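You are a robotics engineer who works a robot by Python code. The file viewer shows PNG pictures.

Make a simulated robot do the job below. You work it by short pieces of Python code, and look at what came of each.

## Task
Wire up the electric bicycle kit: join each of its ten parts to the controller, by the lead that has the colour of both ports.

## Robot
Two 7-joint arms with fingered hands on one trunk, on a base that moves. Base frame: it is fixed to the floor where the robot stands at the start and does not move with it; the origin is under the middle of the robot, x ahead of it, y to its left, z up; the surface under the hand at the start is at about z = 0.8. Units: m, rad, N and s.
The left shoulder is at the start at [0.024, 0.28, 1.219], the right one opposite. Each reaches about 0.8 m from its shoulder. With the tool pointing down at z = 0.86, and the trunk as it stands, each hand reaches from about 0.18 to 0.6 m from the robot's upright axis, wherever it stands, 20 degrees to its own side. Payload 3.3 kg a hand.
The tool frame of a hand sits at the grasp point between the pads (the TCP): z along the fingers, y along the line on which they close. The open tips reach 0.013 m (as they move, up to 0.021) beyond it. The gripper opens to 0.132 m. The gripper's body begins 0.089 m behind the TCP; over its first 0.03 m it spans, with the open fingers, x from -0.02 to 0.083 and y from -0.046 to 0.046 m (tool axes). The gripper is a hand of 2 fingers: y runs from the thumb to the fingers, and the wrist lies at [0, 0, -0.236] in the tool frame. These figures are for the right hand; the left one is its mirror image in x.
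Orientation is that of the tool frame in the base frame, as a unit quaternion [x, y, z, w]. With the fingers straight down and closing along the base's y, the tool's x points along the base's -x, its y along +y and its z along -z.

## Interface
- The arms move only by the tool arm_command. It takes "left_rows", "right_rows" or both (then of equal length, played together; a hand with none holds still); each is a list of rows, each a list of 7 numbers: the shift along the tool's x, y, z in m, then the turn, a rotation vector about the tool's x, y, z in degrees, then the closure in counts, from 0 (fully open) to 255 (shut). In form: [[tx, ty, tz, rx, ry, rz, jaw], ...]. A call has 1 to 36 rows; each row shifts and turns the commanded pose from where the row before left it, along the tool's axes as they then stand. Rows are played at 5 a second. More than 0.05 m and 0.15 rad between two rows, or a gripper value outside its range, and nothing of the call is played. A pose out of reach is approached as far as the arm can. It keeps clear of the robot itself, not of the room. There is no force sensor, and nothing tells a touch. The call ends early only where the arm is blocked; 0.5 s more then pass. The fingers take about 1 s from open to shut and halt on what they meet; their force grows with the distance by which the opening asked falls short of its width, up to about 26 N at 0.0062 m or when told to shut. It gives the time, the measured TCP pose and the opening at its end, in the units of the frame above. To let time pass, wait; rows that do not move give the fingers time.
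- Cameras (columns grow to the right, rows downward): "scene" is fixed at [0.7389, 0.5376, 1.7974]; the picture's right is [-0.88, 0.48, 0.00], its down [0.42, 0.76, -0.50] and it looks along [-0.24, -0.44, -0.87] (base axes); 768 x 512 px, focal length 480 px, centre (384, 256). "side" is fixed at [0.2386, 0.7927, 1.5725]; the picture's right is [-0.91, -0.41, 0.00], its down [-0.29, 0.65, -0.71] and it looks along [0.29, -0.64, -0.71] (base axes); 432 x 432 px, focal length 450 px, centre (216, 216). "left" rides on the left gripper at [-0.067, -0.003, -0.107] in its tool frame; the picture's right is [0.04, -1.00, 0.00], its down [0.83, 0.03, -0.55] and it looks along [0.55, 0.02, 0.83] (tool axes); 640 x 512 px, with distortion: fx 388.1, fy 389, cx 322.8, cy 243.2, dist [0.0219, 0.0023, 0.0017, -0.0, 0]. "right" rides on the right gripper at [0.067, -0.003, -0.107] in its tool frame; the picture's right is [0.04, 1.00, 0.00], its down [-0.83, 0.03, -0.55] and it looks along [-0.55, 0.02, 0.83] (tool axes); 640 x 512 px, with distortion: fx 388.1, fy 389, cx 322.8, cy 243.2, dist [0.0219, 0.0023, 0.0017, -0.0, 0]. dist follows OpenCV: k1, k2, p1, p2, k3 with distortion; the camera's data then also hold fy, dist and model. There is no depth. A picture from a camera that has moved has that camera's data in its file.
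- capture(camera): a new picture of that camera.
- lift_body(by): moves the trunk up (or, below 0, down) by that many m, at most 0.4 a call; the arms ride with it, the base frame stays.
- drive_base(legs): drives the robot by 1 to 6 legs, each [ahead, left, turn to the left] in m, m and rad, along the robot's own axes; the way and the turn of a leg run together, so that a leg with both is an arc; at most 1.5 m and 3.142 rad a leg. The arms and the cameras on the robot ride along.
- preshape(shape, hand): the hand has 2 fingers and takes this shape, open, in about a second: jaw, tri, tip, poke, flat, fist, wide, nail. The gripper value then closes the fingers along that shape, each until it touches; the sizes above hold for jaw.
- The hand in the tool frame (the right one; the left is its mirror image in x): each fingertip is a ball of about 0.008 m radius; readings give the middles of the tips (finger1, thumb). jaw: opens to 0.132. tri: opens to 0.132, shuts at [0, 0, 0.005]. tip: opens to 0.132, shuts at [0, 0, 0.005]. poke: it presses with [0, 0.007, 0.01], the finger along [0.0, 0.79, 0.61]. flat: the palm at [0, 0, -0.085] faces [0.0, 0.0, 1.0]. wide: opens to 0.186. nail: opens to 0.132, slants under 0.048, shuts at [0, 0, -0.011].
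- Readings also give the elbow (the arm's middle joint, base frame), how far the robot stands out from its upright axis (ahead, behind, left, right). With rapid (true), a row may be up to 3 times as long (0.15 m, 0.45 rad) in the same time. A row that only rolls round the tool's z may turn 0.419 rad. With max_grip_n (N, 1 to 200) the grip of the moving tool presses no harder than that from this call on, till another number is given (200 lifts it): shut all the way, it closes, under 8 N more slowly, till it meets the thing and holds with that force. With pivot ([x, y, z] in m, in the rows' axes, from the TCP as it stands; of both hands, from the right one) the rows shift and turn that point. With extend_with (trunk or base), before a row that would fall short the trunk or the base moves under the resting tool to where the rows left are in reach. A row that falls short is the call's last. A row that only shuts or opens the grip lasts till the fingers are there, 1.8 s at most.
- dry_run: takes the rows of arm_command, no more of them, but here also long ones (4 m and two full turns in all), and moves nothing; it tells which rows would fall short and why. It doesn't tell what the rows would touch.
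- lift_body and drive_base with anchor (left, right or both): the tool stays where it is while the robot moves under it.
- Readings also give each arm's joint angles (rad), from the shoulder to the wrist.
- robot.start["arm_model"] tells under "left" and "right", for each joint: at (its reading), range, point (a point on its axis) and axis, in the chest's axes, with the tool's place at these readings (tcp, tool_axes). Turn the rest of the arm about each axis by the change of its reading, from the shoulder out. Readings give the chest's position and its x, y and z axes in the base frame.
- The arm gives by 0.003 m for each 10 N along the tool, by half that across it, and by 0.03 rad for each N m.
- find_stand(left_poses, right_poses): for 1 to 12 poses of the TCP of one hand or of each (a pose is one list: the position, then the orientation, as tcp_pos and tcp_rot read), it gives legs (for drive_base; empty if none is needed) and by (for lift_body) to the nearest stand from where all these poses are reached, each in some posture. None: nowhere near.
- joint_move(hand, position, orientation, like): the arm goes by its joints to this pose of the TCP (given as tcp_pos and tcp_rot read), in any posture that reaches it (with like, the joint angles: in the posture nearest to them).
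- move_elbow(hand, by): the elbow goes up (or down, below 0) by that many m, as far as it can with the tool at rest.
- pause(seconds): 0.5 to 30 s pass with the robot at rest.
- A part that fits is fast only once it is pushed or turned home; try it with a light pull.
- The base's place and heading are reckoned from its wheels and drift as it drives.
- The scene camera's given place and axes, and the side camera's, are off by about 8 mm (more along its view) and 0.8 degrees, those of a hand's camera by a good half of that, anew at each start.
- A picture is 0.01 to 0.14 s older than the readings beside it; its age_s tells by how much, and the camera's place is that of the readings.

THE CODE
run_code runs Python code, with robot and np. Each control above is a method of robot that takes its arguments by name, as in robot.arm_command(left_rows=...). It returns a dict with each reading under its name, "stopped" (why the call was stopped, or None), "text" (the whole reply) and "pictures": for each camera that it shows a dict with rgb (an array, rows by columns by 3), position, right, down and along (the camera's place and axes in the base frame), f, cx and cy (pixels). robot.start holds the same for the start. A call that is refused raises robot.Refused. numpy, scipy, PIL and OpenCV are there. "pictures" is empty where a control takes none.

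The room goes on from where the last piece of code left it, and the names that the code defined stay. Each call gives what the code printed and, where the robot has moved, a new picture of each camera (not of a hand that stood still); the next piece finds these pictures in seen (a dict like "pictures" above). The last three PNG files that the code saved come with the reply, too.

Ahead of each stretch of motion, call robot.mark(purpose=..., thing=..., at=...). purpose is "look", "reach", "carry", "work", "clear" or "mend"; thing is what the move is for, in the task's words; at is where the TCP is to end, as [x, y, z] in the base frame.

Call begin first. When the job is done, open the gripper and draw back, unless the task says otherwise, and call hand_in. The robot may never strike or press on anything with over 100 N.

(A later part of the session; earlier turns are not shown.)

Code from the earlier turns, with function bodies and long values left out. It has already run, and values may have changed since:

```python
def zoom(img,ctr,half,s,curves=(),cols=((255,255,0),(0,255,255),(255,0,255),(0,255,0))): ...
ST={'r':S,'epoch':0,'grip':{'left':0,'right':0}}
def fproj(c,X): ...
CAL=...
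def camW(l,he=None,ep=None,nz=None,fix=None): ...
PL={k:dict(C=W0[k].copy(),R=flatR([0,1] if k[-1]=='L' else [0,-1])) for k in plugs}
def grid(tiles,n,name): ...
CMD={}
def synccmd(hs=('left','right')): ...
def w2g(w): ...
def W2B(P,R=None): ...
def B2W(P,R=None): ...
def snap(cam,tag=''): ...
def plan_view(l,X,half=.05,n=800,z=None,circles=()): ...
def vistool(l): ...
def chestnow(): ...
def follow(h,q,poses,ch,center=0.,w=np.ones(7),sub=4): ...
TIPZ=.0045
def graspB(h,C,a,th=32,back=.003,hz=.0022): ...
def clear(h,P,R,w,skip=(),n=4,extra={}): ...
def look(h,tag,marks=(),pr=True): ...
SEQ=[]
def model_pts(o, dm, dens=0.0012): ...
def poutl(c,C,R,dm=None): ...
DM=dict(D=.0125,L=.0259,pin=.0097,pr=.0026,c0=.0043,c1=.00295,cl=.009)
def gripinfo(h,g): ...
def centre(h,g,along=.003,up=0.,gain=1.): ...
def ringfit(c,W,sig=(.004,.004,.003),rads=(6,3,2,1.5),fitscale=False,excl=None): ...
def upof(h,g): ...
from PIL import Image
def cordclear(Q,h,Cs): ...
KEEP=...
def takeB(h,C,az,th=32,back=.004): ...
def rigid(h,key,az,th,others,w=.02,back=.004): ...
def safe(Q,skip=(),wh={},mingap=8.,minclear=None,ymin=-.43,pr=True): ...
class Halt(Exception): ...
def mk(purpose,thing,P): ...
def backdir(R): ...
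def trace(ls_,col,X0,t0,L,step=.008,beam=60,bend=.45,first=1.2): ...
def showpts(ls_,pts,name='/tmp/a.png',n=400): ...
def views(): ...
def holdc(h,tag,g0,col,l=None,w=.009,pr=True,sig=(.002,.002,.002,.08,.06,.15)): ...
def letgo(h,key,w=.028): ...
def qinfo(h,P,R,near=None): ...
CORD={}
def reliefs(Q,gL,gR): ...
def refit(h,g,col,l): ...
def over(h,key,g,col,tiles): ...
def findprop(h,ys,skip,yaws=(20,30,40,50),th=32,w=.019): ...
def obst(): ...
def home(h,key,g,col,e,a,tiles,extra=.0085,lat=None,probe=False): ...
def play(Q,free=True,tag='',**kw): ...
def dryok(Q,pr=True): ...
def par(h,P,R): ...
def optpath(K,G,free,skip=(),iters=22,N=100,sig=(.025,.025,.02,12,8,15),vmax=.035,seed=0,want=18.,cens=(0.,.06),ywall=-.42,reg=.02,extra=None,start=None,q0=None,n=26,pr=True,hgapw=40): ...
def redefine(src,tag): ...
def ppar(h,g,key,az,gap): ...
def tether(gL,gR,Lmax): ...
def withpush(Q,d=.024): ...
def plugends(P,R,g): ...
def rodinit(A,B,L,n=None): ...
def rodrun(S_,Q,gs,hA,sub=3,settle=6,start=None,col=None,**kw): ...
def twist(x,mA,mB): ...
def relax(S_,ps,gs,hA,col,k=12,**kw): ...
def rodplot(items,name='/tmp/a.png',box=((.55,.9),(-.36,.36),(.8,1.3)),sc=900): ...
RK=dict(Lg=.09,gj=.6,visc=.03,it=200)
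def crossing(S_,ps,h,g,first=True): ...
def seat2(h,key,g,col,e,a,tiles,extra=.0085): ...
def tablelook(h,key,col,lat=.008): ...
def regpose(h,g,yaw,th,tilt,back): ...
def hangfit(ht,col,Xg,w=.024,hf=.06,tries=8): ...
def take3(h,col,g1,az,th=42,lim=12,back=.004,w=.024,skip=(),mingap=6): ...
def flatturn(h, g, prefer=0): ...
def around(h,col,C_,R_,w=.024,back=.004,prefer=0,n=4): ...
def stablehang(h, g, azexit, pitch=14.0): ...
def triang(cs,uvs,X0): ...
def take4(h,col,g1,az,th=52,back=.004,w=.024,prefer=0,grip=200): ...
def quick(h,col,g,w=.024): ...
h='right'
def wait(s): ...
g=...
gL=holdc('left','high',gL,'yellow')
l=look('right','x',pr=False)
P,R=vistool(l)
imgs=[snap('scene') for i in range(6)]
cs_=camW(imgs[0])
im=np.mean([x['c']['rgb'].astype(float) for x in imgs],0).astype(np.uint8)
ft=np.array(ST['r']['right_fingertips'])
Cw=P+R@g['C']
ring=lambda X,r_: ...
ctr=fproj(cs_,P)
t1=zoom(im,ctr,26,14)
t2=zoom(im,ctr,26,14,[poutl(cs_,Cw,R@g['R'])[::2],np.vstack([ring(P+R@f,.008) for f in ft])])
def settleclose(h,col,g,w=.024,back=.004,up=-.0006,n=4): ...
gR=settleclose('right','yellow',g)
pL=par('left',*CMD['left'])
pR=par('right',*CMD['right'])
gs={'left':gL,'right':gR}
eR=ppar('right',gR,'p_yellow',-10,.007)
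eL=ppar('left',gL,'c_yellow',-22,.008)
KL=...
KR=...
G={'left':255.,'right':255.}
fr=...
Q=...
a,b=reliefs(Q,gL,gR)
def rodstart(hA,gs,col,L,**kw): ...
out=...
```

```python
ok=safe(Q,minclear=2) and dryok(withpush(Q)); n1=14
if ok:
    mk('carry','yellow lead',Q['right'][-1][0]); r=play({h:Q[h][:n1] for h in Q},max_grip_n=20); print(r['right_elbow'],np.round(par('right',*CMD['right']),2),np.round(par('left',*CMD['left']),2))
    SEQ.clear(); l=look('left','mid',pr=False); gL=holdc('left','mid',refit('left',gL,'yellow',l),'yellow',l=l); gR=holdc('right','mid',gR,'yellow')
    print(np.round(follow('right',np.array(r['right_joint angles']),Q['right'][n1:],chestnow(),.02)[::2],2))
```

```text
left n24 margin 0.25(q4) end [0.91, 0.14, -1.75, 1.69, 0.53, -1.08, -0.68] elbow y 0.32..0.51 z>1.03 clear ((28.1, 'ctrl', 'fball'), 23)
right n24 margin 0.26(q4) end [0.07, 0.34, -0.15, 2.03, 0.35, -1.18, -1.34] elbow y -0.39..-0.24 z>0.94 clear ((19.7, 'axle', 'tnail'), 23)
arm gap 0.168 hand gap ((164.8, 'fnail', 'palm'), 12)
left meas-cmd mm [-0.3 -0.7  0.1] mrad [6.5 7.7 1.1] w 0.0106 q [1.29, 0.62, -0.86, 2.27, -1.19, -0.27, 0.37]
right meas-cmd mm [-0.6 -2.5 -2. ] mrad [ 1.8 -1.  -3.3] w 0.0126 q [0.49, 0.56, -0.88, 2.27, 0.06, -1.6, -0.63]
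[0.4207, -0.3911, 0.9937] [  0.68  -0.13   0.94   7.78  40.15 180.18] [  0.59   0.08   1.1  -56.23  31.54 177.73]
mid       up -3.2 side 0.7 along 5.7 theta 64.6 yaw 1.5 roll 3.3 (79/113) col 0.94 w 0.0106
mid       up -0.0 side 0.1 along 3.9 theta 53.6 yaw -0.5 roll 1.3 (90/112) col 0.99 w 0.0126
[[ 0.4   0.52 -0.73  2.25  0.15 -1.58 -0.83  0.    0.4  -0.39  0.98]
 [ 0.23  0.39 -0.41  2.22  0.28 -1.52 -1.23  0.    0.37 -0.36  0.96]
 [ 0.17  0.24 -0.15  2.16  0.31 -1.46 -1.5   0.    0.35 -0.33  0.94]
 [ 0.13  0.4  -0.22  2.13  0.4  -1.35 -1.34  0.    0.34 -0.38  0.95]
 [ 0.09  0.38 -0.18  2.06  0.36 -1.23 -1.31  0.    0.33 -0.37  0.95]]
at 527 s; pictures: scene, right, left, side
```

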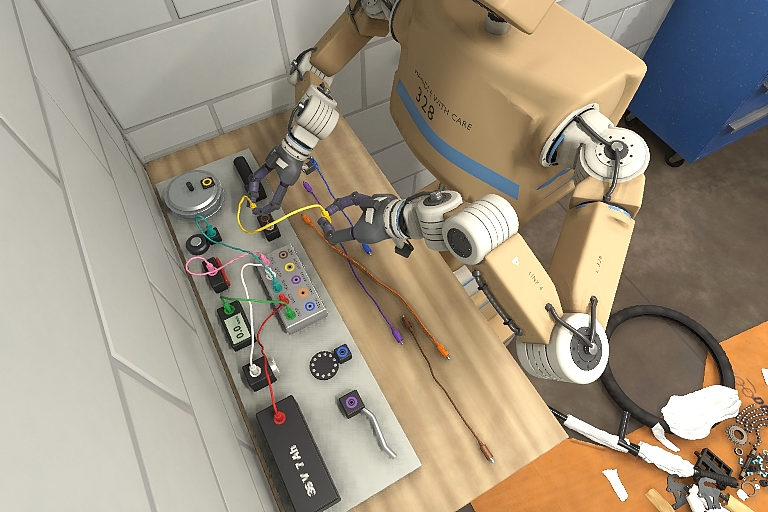

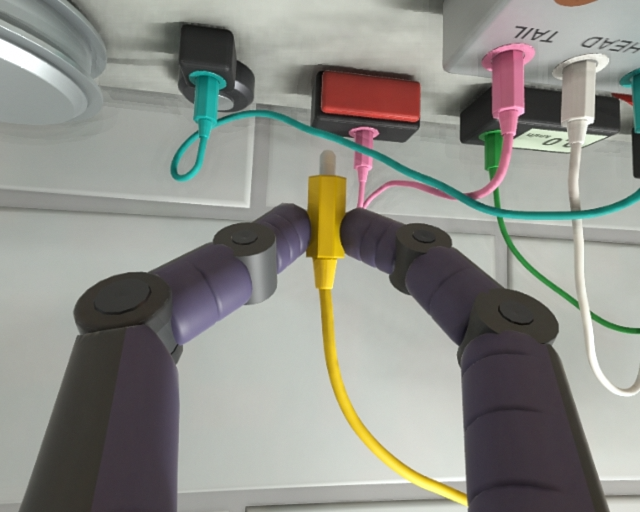

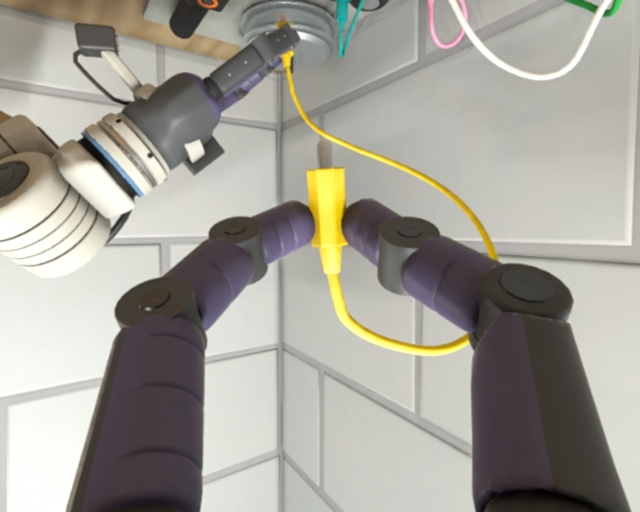

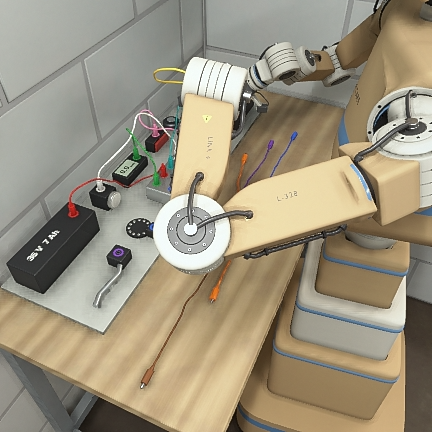

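```python
eR=ppar('right',gR,'p_yellow',-10,.007); eL=ppar('left',gL,'c_yellow',-22,.008)
K={'left':np.array([[.615,.039,.991,-42,31,202],[.655,0,.925,-27,27,187],eL]),'right':np.array([[.734,-.253,.94,0,41,180],eR+[-.004,.004,.03,0,0,0],eR])}
Q,_=optpath(K,G,{},skip=('motorport','c_yellow'),vmax=.028,pr=False)
if safe(Q,minclear=2) and dryok(withpush(Q)):
    r=play(Q,max_grip_n=14); tiles=[]; print(r['right_elbow'])
    gL,eL_,aL,lL=over('left','c_yellow',gL,'yellow',tiles); gR,eR_,aR,lR=over('right','p_yellow',gR,'yellow',tiles); grid(tiles,2,'/tmp/a.png')
```

```text
left n12 margin 0.25(q4) end [0.77, 0.15, -1.64, 1.68, 0.63, -0.99, -0.9] elbow y 0.32..0.46 z>1.00 clear ((28.0, 'ctrl', 'fball'), 11)
right n12 margin 0.26(q4) end [0.07, 0.38, -0.18, 2.03, 0.32, -1.2, -1.27] elbow y -0.39..-0.33 z>0.94 clear ((19.6, 'axle', 'tnail'), 11)
arm gap 0.183 hand gap ((174.7, 'fnail', 'palm'), 0)
left meas-cmd mm [-2.6  0.6 -0.2] mrad [ 3.7  0.2 -2.2] w 0.0105 q [0.75, 0.15, -1.64, 1.7, 0.67, -0.99, -0.95]
right meas-cmd mm [-0.7 -1.1 -0.1] mrad [3.6 7.  0.9] w 0.0124 q [0.07, 0.34, -0.16, 2.05, 0.38, -1.2, -1.36]
[0.3266, -0.3639, 0.9433]
over      up -2.3 side 0.4 along 5.9 theta 66.9 yaw 0.9 roll 1.2 (84/119) col 0.99 w 0.0105
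tip-port mm [-2.6  1.2  6.3] tilt deg [-1.9  1.8] ring 46 [-0.9  2.1 -0.5]
over      up -0.9 side 0.3 along 3.9 theta 54.5 yaw -1.0 roll 1.4 (103/119) col 1.00 w 0.0124
tip-port mm [-0.7 -0.3  8.4] tilt deg [-1.4 -0.3] ring 16 [-3.9  0.4  1.5]
at 530 s; pictures: scene, right, left, side, a.png
```

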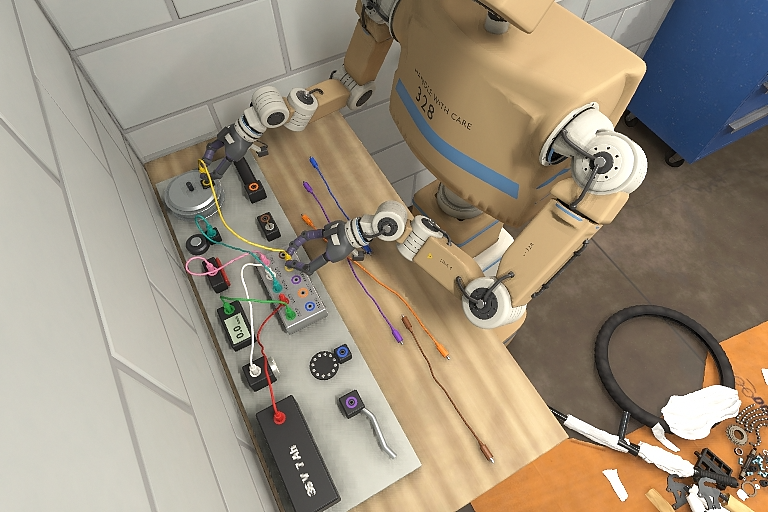

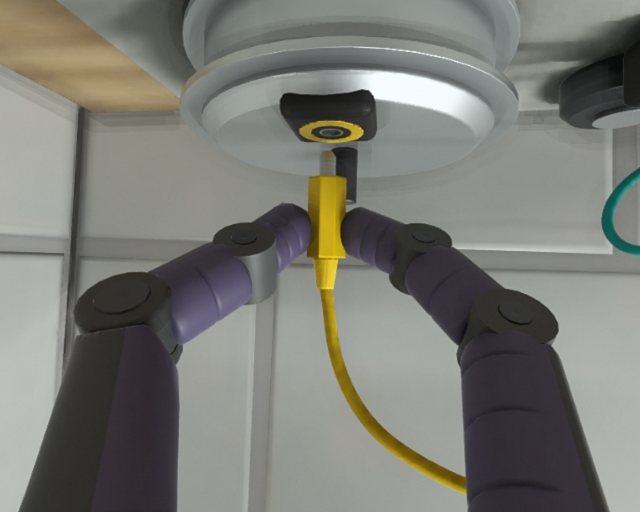

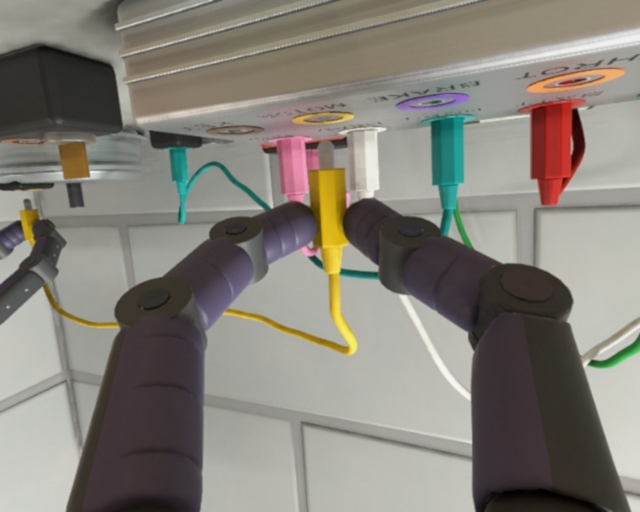

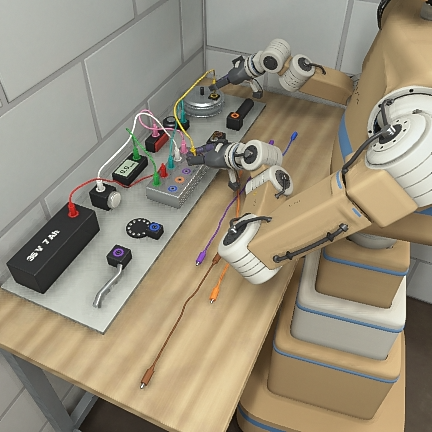

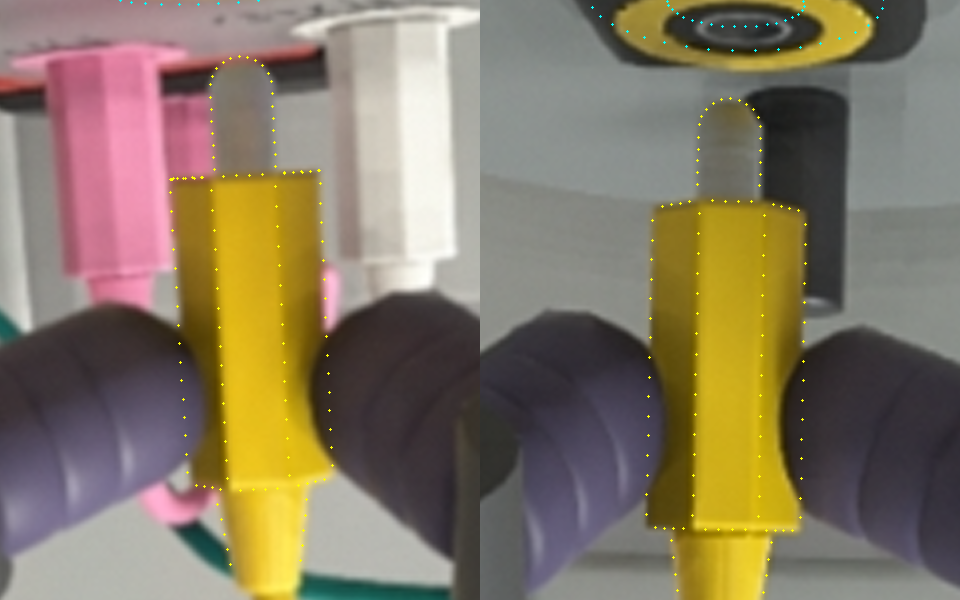

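```python
def ringbest(c,W,ex):
    b=None
    for dz in(0,.002,.004,-.002):
        for dy in(0,-.002,.002):
            v=ringfit(c,W+[0,0,dz]+c['right']*dy,excl=ex)
            if b is None or v['good']>b['good']+2: b=v
    return b
def aim(h,l,g,key,pr=True):
    c=camW(l); P,R=vistool(l); ex=np.vstack([fproj(g['tc'],g['C']+model_pts(g['R'].T@(g['tc']['position']-g['C']),DM)[0]@g['R'].T)])
    v=ringfit(c,CAL['W'][key],excl=ex)
    if v['good']<70 and l['tag']!='home': v=ringbest(c,CAL['W'][key],ex)
    X=v['X'] if v['good']>35 else CAL['W'][key]; a=R@g['R'][:,2]; tip=P+R@(g['C']+g['R'][:,2]*(DM['L']/2+DM['pin']))
    if pr: print('tip-port mm',np.round((tip-X)*1e3,1),'tilt deg',np.round(np.degrees(a[:2]),1),'ring',v['good'],np.round((v['X']-CAL['W'][key])*1e3,1),'marks',list(l['rings']))
    g['tile']=zoom(c['rgb'],(325,175),(60,75),4,[poutl(g['tc'],g['C'],g['R']),v['pts'][::2]]); return tip-X,a
KEEP.update(aim=aim,ringbest=ringbest)
eL_,aL=aim('left',lL,gL,'c_yellow'); eR_,aR=aim('right',lR,gR,'p_yellow'); grid([gL['tile'],gR['tile']],2,'/tmp/a.png')
```

```text
tip-port mm [-3.7  1.7  7.2] tilt deg [-1.9  1.8] ring 93 [ 0.2  1.6 -1.4] marks []
tip-port mm [-0.7 -0.8  6.1] tilt deg [-1.4 -0.3] ring 105 [0.  0.5 2.3] marks []
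at 530 s; pictures: a.png
```

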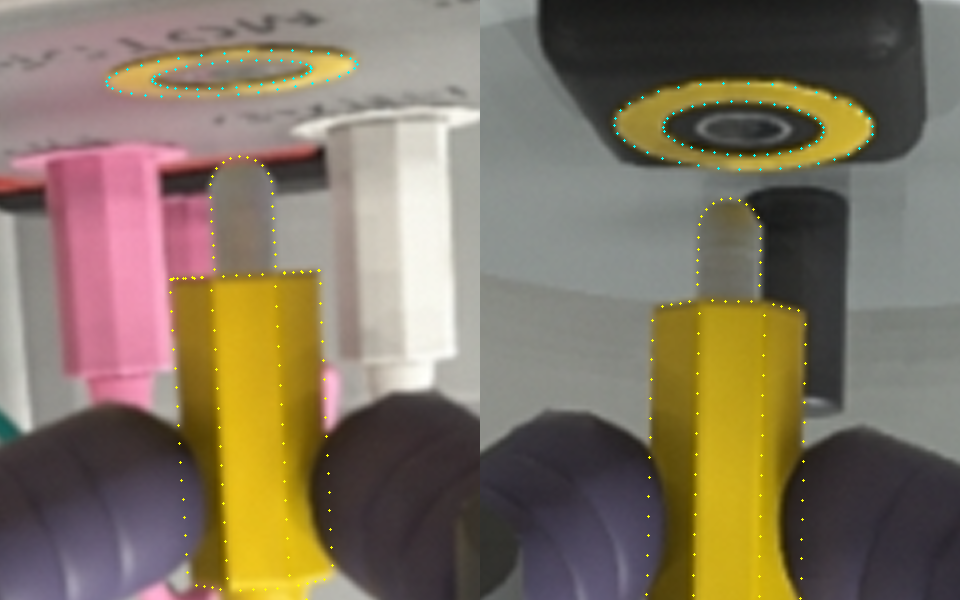

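```python
src='''def home(h,key,g,col,e,a,tiles,extra=.0085,lat=None,probe=False):
    gi=g; z0=meas(h)[0][2]; e0=e[2]; P,R=CMD[h]; d=DM['pin']+e[2]+extra; off0=meas(h)[0]-P
    if lat is None: lat=np.r_[np.clip(a[:2],-.05,.05)*.012-e[:2]*.3,0]
    rows=[(P+lat*min(1,(i+1)/2)+[0,0,-d*(i+1)/3],R,255.) for i in range(3)]
    if probe:
        play({h:[(P+lat*.5-[0,0,.004],R,255.)]},free=False); lg=meas(h)[0]-CMD[h][0]-off0; l=look(h,'probe',pr=False); g=holdc(h,'probe',g,col,l=l); e_,a_=aim(h,l,g,key); tiles.append(g['tile']); print('probe lag',np.round(lg*1e3,1))
        if lg[2]>.0026 or e_[2]>e0-.0012: return g,e_,a_,False
        rows=rows[1:]
    play({h:rows},free=False,max_grip_n=200)
    lh=look(h,'home',pr=False); g=holdc(h,'home',g,col,l=lh); e,a=aim(h,lh,g,key); tiles.append(zoom(lh['c']['rgb'],(327,212),(48,60),5)); lag=meas(h)[0]-CMD[h][0]-off0; dep=e0+meas(h)[0][2]-z0; print('lag',np.round(lag*1e3,1),'depth by arm %.1f'%(dep*1e3))
    ST['home']=dict(lh=lh,lag=lag,off0=off0,gi=gi)
    if dep>-.0092 or lag[2]<.003: return g,e,a,False
    return gi,e,a,pulltest(h,tiles)
'''
redefine(src,'home2')
src='''def pulltest(h,tiles):
    H=ST['home']; lag=H['lag']*[.5,.5,1]; P,R=CMD[h]; play({h:[(P+lag*.6,R,255.),(P+lag+[0,0,.0045],R,255.)]},free=False); pl=(meas(h)[0]-CMD[h][0]-H['off0']); print('pull',np.round(pl*1e3,1))
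    lp=snap(h,'pulled'); tiles.append(zoom(lp['c']['rgb'],(327,212),(48,60),5)); d=lifted(H['lh'],lp,H['gi'])
    return bool(abs(d)<.8 and pl[2]<-.0012)
'''
redefine(src,'pull2')
tiles=[]; gL,eL_,aL,okL=seat2('left','c_yellow',gL,'yellow',eL_+backdir(CMD['left'][1])*.0005,aL,tiles); print(okL)
if okL:
    letgo('left','c_yellow',.026)
    gR,eR_,aR,okR=seat2('right','p_yellow',gR,'yellow',eR_,aR,tiles); print(okR)
grid(tiles,4,'/tmp/a.png')
```

```text
left meas-cmd mm [-2.   0.3  1.7] mrad [ 2.5  0.1 -1.4] w 0.0108 q [0.74, 0.14, -1.63, 1.66, 0.65, -0.96, -0.93]
entering  up -3.4 side 0.5 along 5.5 theta 67.0 yaw 2.2 roll 0.7 (86/117) col 1.00 w 0.0108
tip-port mm [ 6.4 -2.1 -1.6] tilt deg [-2.3  0.5] ring 53 [-5.1  2.2 -1.5] marks []
entry lag [-0.2 -0.1  1.9] side 0.4
left meas-cmd mm [-0.3  0.3  2. ] mrad [-1.1 -3.7 -0.8] w 0.011 q [0.73, 0.14, -1.63, 1.65, 0.65, -0.94, -0.93]
probe     up -3.4 side 0.8 along 5.0 theta 66.5 yaw 1.5 roll 1.6 (80/111) col 1.00 w 0.011
tip-port mm [ 0.3 -0.1 -3.4] tilt deg [-1.5  0.9] ring 38 [ 1.2 -0.1 -1.8] marks []
probe lag [1.7 0.  0.3]
left meas-cmd mm [-1.6 -0.1  7.4] mrad [ -9.9 -11.1  -0.6] w 0.0112 q [0.72, 0.13, -1.64, 1.61, 0.65, -0.9, -0.92]
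home      up -3.0 side 0.9 along 3.9 theta 65.4 yaw 1.2 roll 2.4 (79/89) col 0.88 w 0.0112
tip-port mm [  1.4  -1.1 -10.3] tilt deg [-0.2  0.3] ring 15 [-1.6 -1.9 -0. ] marks []
lag [ 0.3 -0.4  5.7] depth by arm -12.5
left meas-cmd mm [-0.2  0.9 -1.1] mrad [1.4 0.3 0.2] w 0.0112 q [0.72, 0.14, -1.63, 1.63, 0.64, -0.93, -0.92]
pull [ 1.8  0.6 -2.8]
plug rose 1.24 mm against its ring [[8.5, -5.75], [0.0, -2.0]] match 0.87 0.97
False
at 534 s; pictures: scene, left, side, a.png
```

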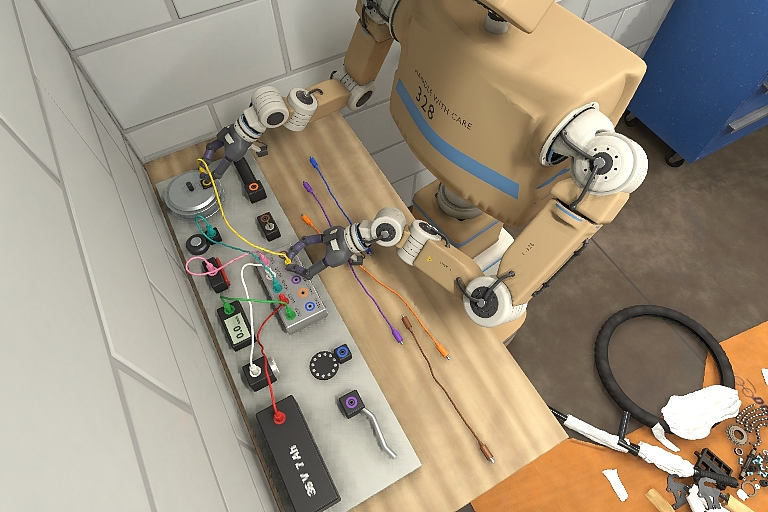

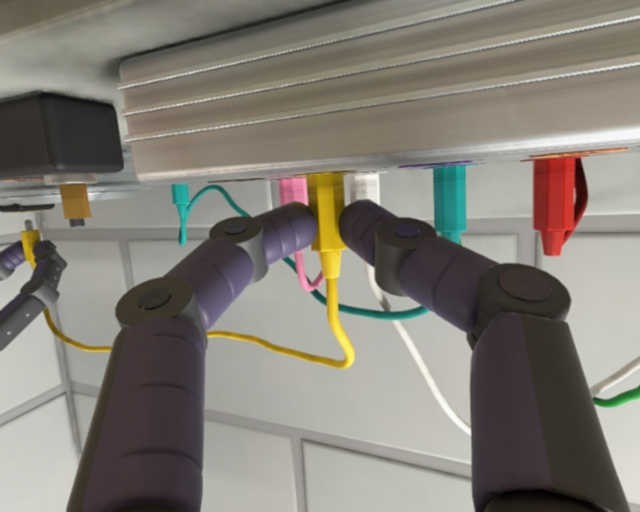

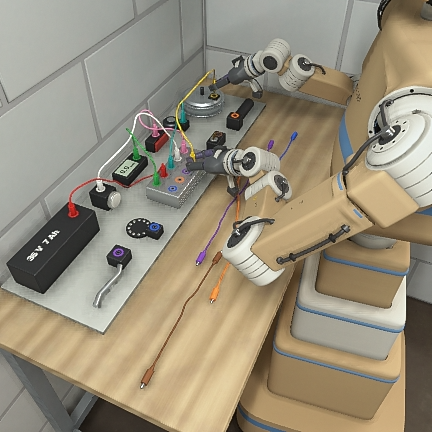

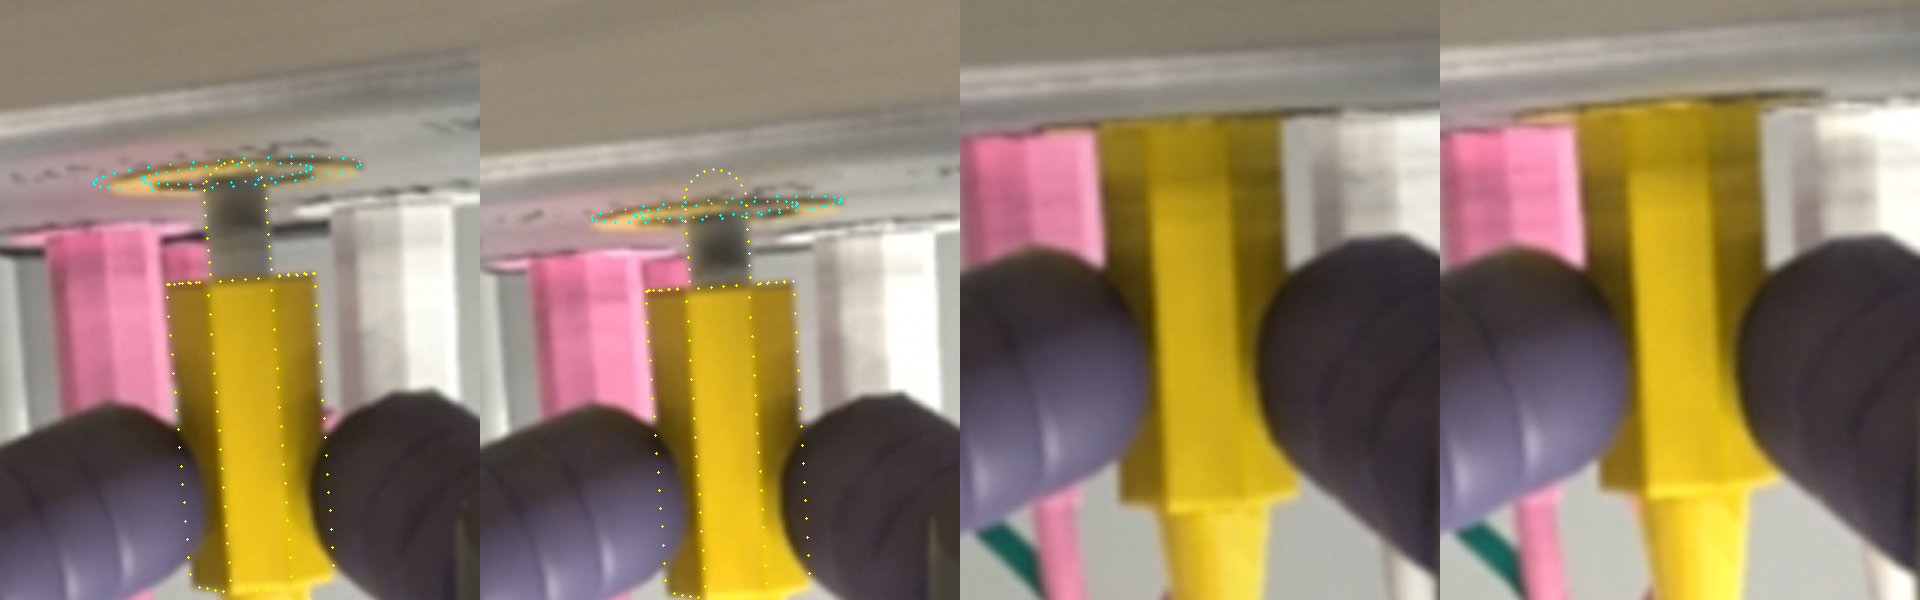

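```python
letgo('left','c_yellow',.026); tiles=[]
gR,eR_,aR,lR=over('right','p_yellow',gR,'yellow',tiles)
gR,eR_,aR,okR=seat2('right','p_yellow',gR,'yellow',eR_,aR,tiles); print(okR)
if okR: letgo('right','p_yellow',.028)
grid(tiles,5,'/tmp/a.png')
```

```text
left meas-cmd mm [-0.9 -0.2 -0.1] mrad [3.3 1.  1.6] w 0.0265 q [0.72, 0.13, -1.63, 1.62, 0.64, -0.92, -0.92]
over      up -0.6 side -0.0 along 4.0 theta 53.4 yaw -0.3 roll 1.2 (99/112) col 1.00 w 0.0117
tip-port mm [-0.2 -1.3  6.5] tilt deg [-0.2  0.3] ring 114 [-0.6  0.1  0.2] marks ['p_yellow']
right meas-cmd mm [ 0.1 -1.4  0.9] mrad [ 3.1  1.9 -1.3] w 0.0117 q [0.05, 0.33, -0.16, 2.02, 0.37, -1.17, -1.35]
entering  up -1.7 side 0.0 along 3.7 theta 53.2 yaw 0.2 roll 1.3 (81/114) col 1.00 w 0.0117
tip-port mm [ 1.6 -0.6  0.6] tilt deg [0.2 0.7] ring 25 [-1.2 -0.5  2.1] marks []
entry lag [-0.9  0.4  0.6] side 0.4
False
at 536 s; pictures: scene, right, left, side
```

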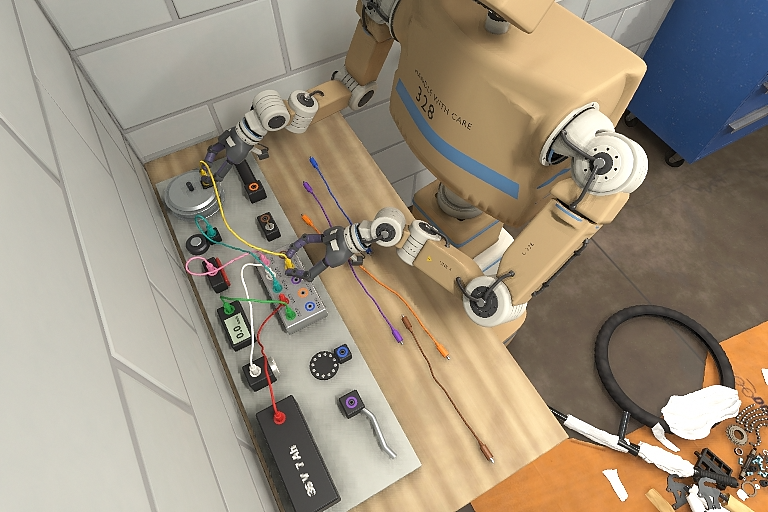

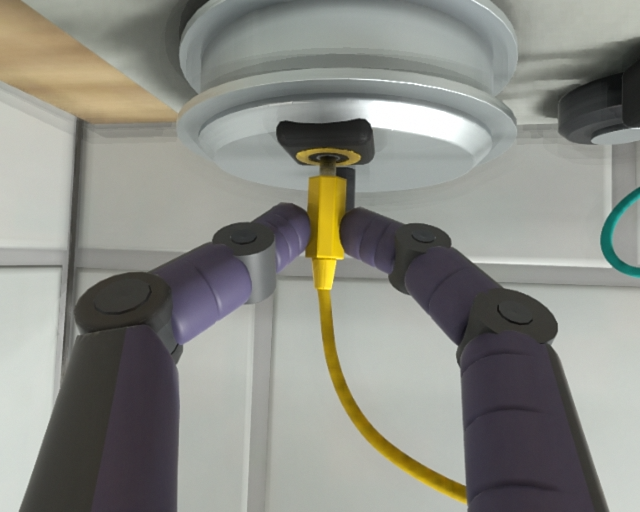

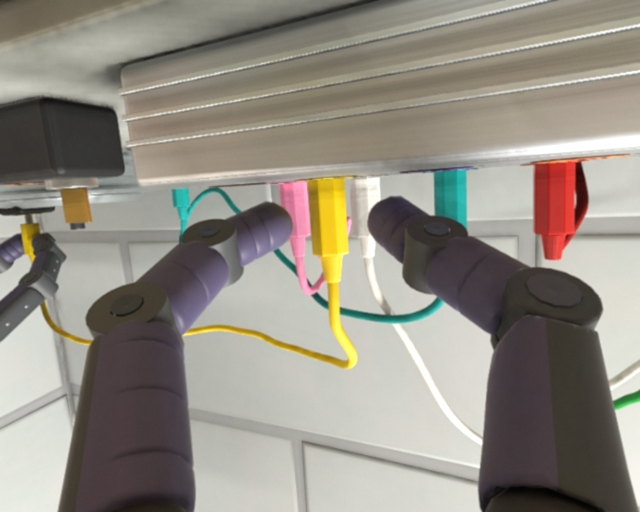

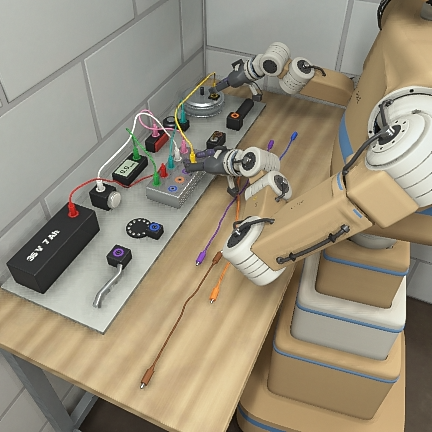

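```python
tiles=[zoom(seen['right']['rgb'],(327,200),(48,60),5)]
gR,eR_,aR,okR=home('right','p_yellow',gR,'yellow',np.array([0,0,-.002]),aR,tiles); print(okR)
if okR: letgo('right','p_yellow',.028)
grid(tiles,len(tiles),'/tmp/a.png')
V=views(); ycd=trace(V,'yellow',CAL['W']['c_yellow']+[0,0,.035],[0,0,1.],.41); print(np.round(ycd[::4],3)); showpts(V,ycd,'/tmp/b.png')
Image.fromarray(plan_view(V[0],(.5,.27),.13,700,z=.806)).save('/tmp/c.png')
```

```text
right meas-cmd mm [ 0.4 -2.4  7.8] mrad [  1.9 -11.4  -5.8] w 0.012 q [0.04, 0.32, -0.16, 1.99, 0.36, -1.11, -1.34]
home      up -1.8 side 0.3 along 2.4 theta 57.1 yaw -1.2 roll 0.2 (65/83) col 0.99 w 0.012
tip-port mm [ 1.9 -1.6 -8.8] tilt deg [-3.1  0.2] ring 14 [-2.2 -0.5  1.1] marks []
lag [ 0.4 -1.   6.9] depth by arm -11.3
right meas-cmd mm [-0.1 -0.6 -2.8] mrad [ 2.7  8.3 -4. ] w 0.0115 q [0.05, 0.33, -0.16, 2.01, 0.36, -1.15, -1.34]
pull [-0.2  0.8 -3.7]
plug rose 0.17 mm against its ring [[-1.25, -4.5], [0.0, -4.0]] match 0.96 0.98
True
right meas-cmd mm [0.5 0.1 1.6] mrad [ 2.4  4.7 -3.9] w 0.0283 q [0.04, 0.33, -0.16, 2.0, 0.35, -1.14, -1.34]
[[ 0.671 -0.009  0.887]
 [ 0.686 -0.01   0.915]
 [ 0.707 -0.019  0.935]
 [ 0.73  -0.04   0.942]
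 [ 0.747 -0.066  0.947]
 [ 0.758 -0.096  0.944]
 [ 0.757 -0.127  0.941]
 [ 0.755 -0.158  0.944]
 [ 0.75  -0.189  0.949]
 [ 0.745 -0.221  0.951]
 [ 0.741 -0.253  0.952]
 [ 0.745 -0.284  0.948]
 [ 0.753 -0.309  0.932]]
at 538 s; pictures: scene, right, side, a.png, b.png, c.png
```

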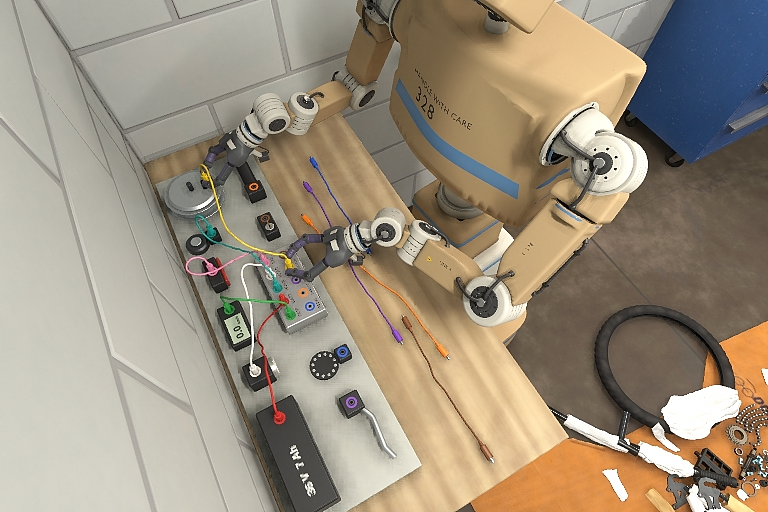

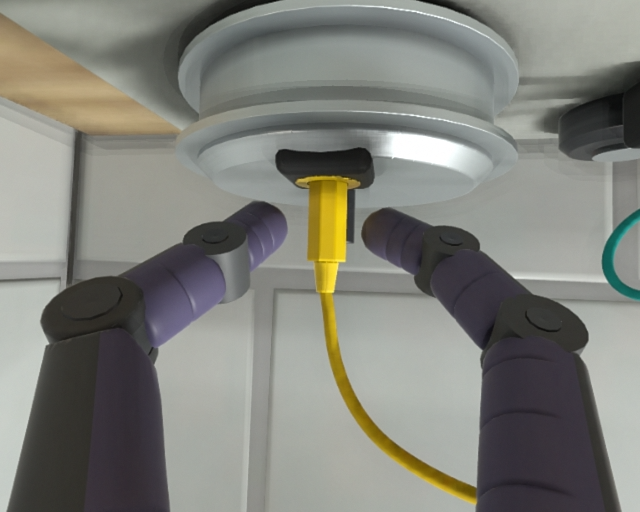

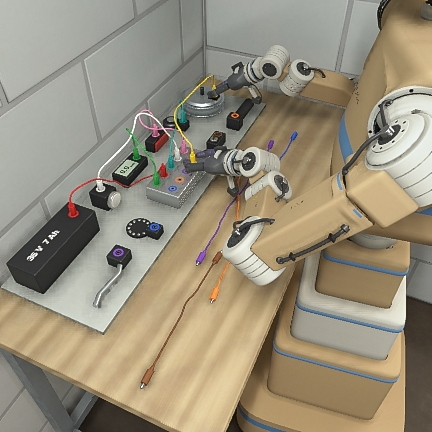

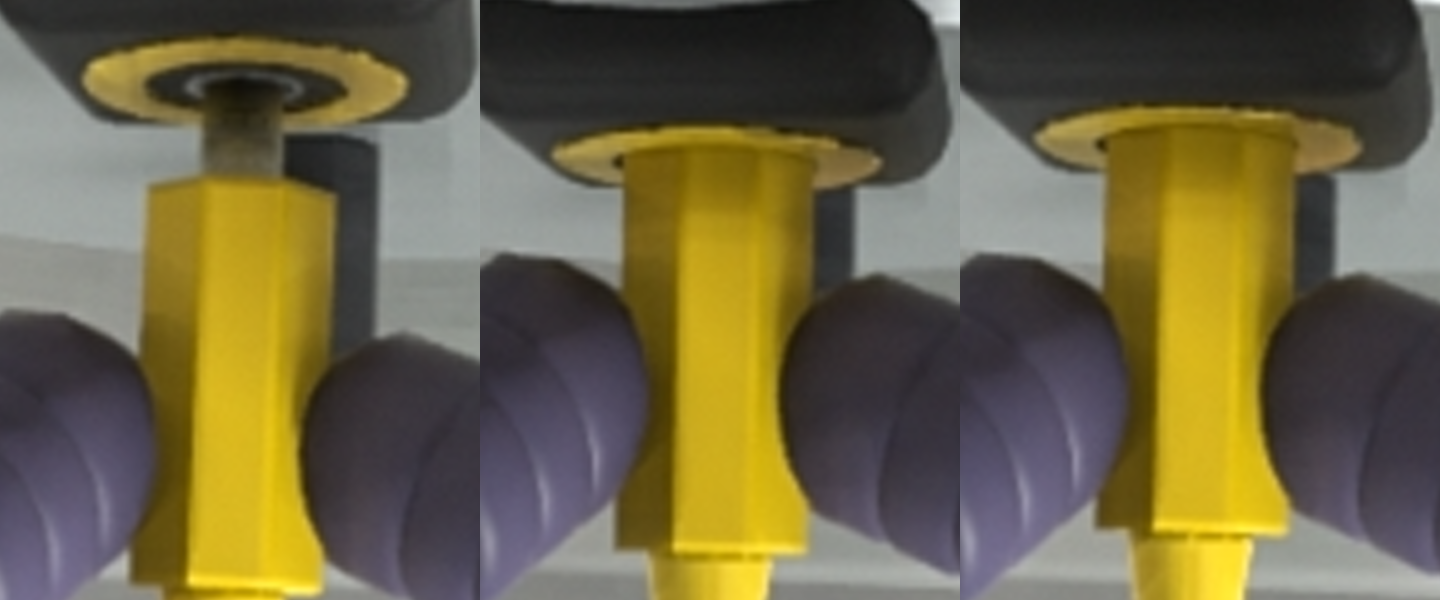

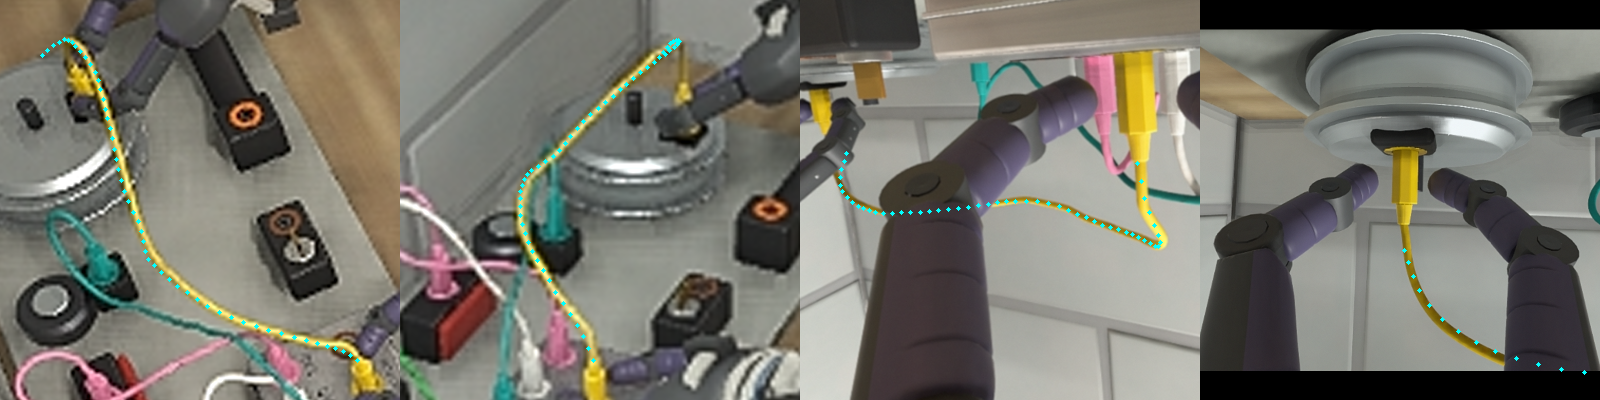

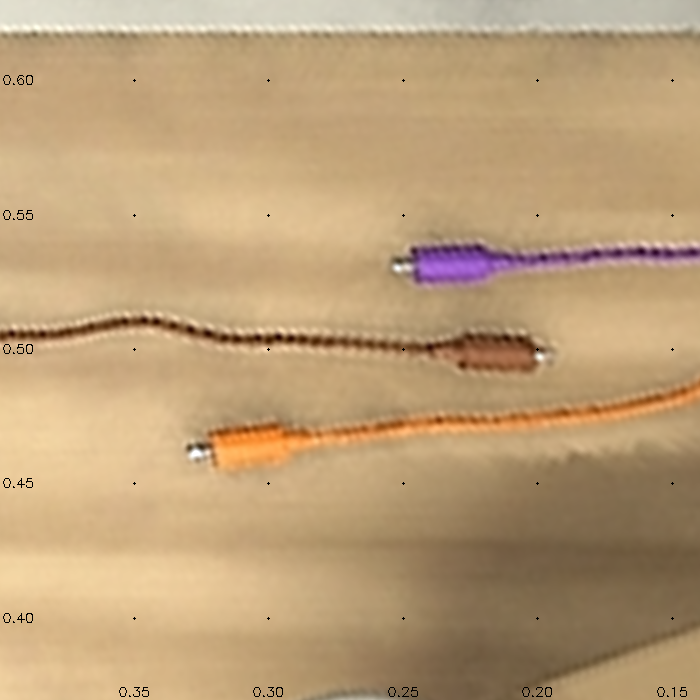

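```python
CORD['yellow']=np.vstack([ycd[:-3],[[.7535,-.317,.912],[.7535,-.318,.897]]])
for az in(-5,-12,-20,-30): print('c_brown',az,[(th,rigid('left','c_brown',az,th,['c_yellow','c_pink'],w=.0156,back=.004)[0],rigid('left','c_brown',az,th,['c_yellow','c_pink'],w=.02,back=.004)[0]) for th in(35,45,55,65)],qinfo('left',*takeB('left',CAL['W']['c_brown']+[0,0,.013],az,50,.004)))
for az in(15,25,35,45): print('p_brown',az,[(th,clear('right',*takeB('right',CAL['W']['p_brown']+[0,0,.013],az,th,.004),.024,skip=('keyblk',),n=1)[0]) for th in(40,52)],qinfo('right',*takeB('right',CAL['W']['p_brown']+[0,0,.013],az,50,.004)))
for az in(-10,0,10): print('p_orange',az,[(th,clear('right',*takeB('right',CAL['W']['p_orange']+[0,0,.013],az,th,.004),.024,n=1)[0]) for th in(40,52)],qinfo('right',*takeB('right',CAL['W']['p_orange']+[0,0,.013],az,52,.004)))
findprop('left',[.14,.145,.15,.155],('brown_R','brown_L'),yaws=(35,42,50))
```

```text
c_brown -5 [(35, -0.6, -2.2), (45, 0.8, -0.9), (55, 0.9, -0.3), (65, 1.5, 0.3)] ([0.9, -0.2, -1.5, 1.4, -0.0, -1.4, -0.1], 0.24, [0.42, 0.23, 1.04])
c_brown -12 [(35, -2.3, -4.0), (45, -1.8, -3.4), (55, -1.7, -2.7), (65, -1.9, -3.1)] ([0.9, -0.1, -1.5, 1.5, -0.1, -1.3, -0.2], 0.32, [0.42, 0.25, 1.03])
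c_brown -20 [(35, -3.8, -5.3), (45, -5.3, -6.5), (55, -5.0, -6.5), (65, -5.1, -6.2)] ([0.8, -0.0, -1.4, 1.5, -0.1, -1.2, -0.4], 0.39, [0.41, 0.27, 1.02])
c_brown -30 [(35, -4.8, -6.2), (45, -7.1, -7.5), (55, -9.0, -9.7), (65, -9.0, -10.7)] ([0.8, 0.0, -1.3, 1.6, -0.3, -1.0, -0.4], 0.45, [0.4, 0.29, 1.02])
p_brown 15 [(40, (-3.2, 'key', 'fball')), (52, (-3.2, 'key', 'fnail'))] ([0.1, 0.6, -0.7, 2.2, 0.2, -1.2, -0.9], 0.31, [0.33, -0.43, 0.97])
p_brown 25 [(40, (-1.3, 'key', 'fnail')), (52, (-1.4, 'key', 'fnail'))] ([0.0, 0.5, -0.3, 2.2, -0.6, -1.0, -0.6], 0.33, [0.31, -0.42, 0.96])
p_brown 35 [(40, (1.5, 'key', 'fnail')), (52, (0.9, 'key', 'fnail'))] ([0.0, 0.5, -0.1, 2.1, -0.9, -0.8, -0.6], 0.4, [0.32, -0.41, 0.96])
p_brown 45 [(40, (4.8, 'key', 'fnail')), (52, (3.9, 'key', 'fnail'))] ([0.1, 0.5, -0.0, 2.0, -1.1, -0.6, -0.6], 0.34, [0.34, -0.42, 0.97])
p_orange -10 [(40, (7.1, 'throttle', 'tnail')), (52, (8.1, 'throttle', 'tnail'))] ([-0.1, 0.0, -0.4, 2.2, 1.3, -1.0, -2.3], 0.21, [0.26, -0.27, 0.93])
p_orange 0 [(40, (7.1, 'throttle', 'tnail')), (52, (8.1, 'throttle', 'tnail'))] ([-0.1, 0.5, -0.5, 2.3, 0.8, -1.1, -1.5], 0.22, [0.27, -0.4, 0.95])
p_orange 10 [(40, (7.1, 'throttle', 'tnail')), (52, (8.1, 'throttle', 'tnail'))] ([-0.3, 0.4, 0.0, 2.3, -0.4, -1.0, -0.8], 0.22, [0.24, -0.41, 0.96])
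(0.145, 50, (11.3, 'pedal', 'flink'), 6, ([0.2, 0.6, -0.9, 1.9, -0.2, -0.5, 2.0], 0.63))
(0.15, 42, (2.8, 'pedal', 'flink'), 9, ([0.4, 0.7, -1.0, 1.8, -0.3, -0.3, 2.1], 0.69))
(0.15, 50, (9.2, 'pedal', 'flink'), 11, ([0.2, 0.6, -0.8, 1.9, -0.2, -0.5, 2.0], 0.63))
(0.155, 50, (6.3, 'pedal', 'flink'), 16, ([0.2, 0.6, -0.8, 1.9, -0.2, -0.5, 2.0], 0.63))
at 538 s; pictures: none, as the robot has not moved
```

```python
pL=par('left',*CMD['left']); pR=par('right',*CMD['right']); bL=np.r_[backdir(CMD['left'][1]),0,0,0]; bR=np.r_[backdir(CMD['right'][1]),0,0,0]
hov=par('left',*W2B(*graspB('left',PL['brown_R']['C'],[0,-1,0],32,.0035,.0014)))+[.001,.035,.024,0,0,0]
K={'left':np.array([pL+bL*.02+[0,0,.007,0,1,0],[.615,.05,.905,-30,26,165],[.565,.15,.91,-55,26,100],[.515,.235,.875,-82,30,28],hov]),
   'right':np.array([pR+bR*.016+[0,0,.012,0,0,0],[.71,-.28,.93,0,36,180],[.67,-.19,.945,14,36,180],[.63,-.09,.935,35,34,180],[.585,-.02,.91,48,34,180]])}
G={'left':[ST['grip']['left']]*2+[w2g(.021)]*2+[w2g(.0175)],'right':[ST['grip']['right']]*3+[w2g(.024)]*2}
sk=('c_yellow','p_yellow','brown_R')
Q,Kb=optpath(K,G,{'right':[(1,(.01,.01,.01,8,8,6)),(2,(.015,.015,.01,10,8,8)),(3,(.015,.015,.01,10,8,8)),(4,(.01,.01,.008,6,5,0))],'left':[(1,(.01,.01,.01,6,6,8)),2,(3,(.012,.012,.01,8,6,10))]},skip=sk,reg=.05,iters=14)
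cordclear(Q,'left',obst()); cordclear(Q,'right',obst())
ok=safe(Q,skip=sk,minclear=2) and dryok(Q)
if ok:
    mk('clear','yellow lead',Kb['left'][1][:3]); mk('reach','brown lead',Q['left'][-1][0]); r=play(Q); print(r['right_elbow']); l,g1=tablelook('left','brown_R','brown')
```

```text
left end q [0.89, 0.98, -1.31, 1.46, -0.93, 0.66, 1.85] elbow [0.31, 0.52, 1.11] min y 0.322 margin 0.44
   clearance 12.3 (mid 36.7) body 0.047
right end q [0.14, 0.49, -0.7, 2.31, -0.39, -1.02, -0.83] elbow [0.34, -0.39, 0.96] min y -0.390 margin 0.28
   clearance 13.5 (mid 26.0) body 0.042
   gap 228 {'leftlen': 3.1, 'rightlen': 2.1, 't': 2.1}
cost 572.0 -> 7.8 12 s
left [[0.647, 0.0, 0.877, -21.0, 27.0, 182.0], [0.618, 0.049, 0.902, -28.0, 25.0, 166.0], [0.567, 0.14, 0.899, -50.0, 27.0, 101.0], [0.515, 0.228, 0.875, -79.0, 31.0, 29.0], [0.499, 0.257, 0.834, -90.0, 32.0, 0.0]]
right [[0.735, -0.314, 0.894, -10.0, 37.0, 179.0], [0.713, -0.282, 0.92, -0.0, 31.0, 177.0], [0.683, -0.189, 0.931, 13.0, 26.0, 178.0], [0.643, -0.081, 0.924, 31.0, 29.0, 178.0], [0.584, -0.016, 0.908, 46.0, 33.0, 180.0]]
left cord clearance (19.8, 0, 'tball') end (243.2, 22, 'fknuck')
right cord clearance (17.9, 0, 'fball') end (65.6, 22, 'tnail')
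left n23 margin 0.36(q4) end [0.91, 0.98, -1.36, 1.47, -0.9, 0.67, 1.86] elbow y 0.32..0.54 z>0.99 clear ((11.3, 'ctrl', 'fball'), 0)
right n23 margin 0.20(q4) end [0.1, 0.45, -0.64, 2.31, -0.44, -1.02, -0.84] elbow y -0.38..-0.36 z>0.94 clear ((16.9, 'motorport', 'tball'), 0)
arm gap 0.221 hand gap ((224.0, 'fmid', 'palm'), 0)
left meas-cmd mm [ 1.1  2.2 -2.3] mrad [-4.2 -1.8  2.6] w 0.0178 q [0.93, 1.0, -1.4, 1.5, -0.85, 0.67, 1.9]
right meas-cmd mm [-0.4 -1.  -4.2] mrad [-8.9 -7.   0.9] w 0.0234 q [0.01, 0.37, -0.53, 2.32, -0.49, -1.02, -0.94]
[0.3057, -0.366, 0.9364]
brown C [0.4995 0.2172 0.8053] axis [-0.05 -1.   -0.  ] 102/146 col 0.76
at 544 s; pictures: scene, right, left, side, a.png
```

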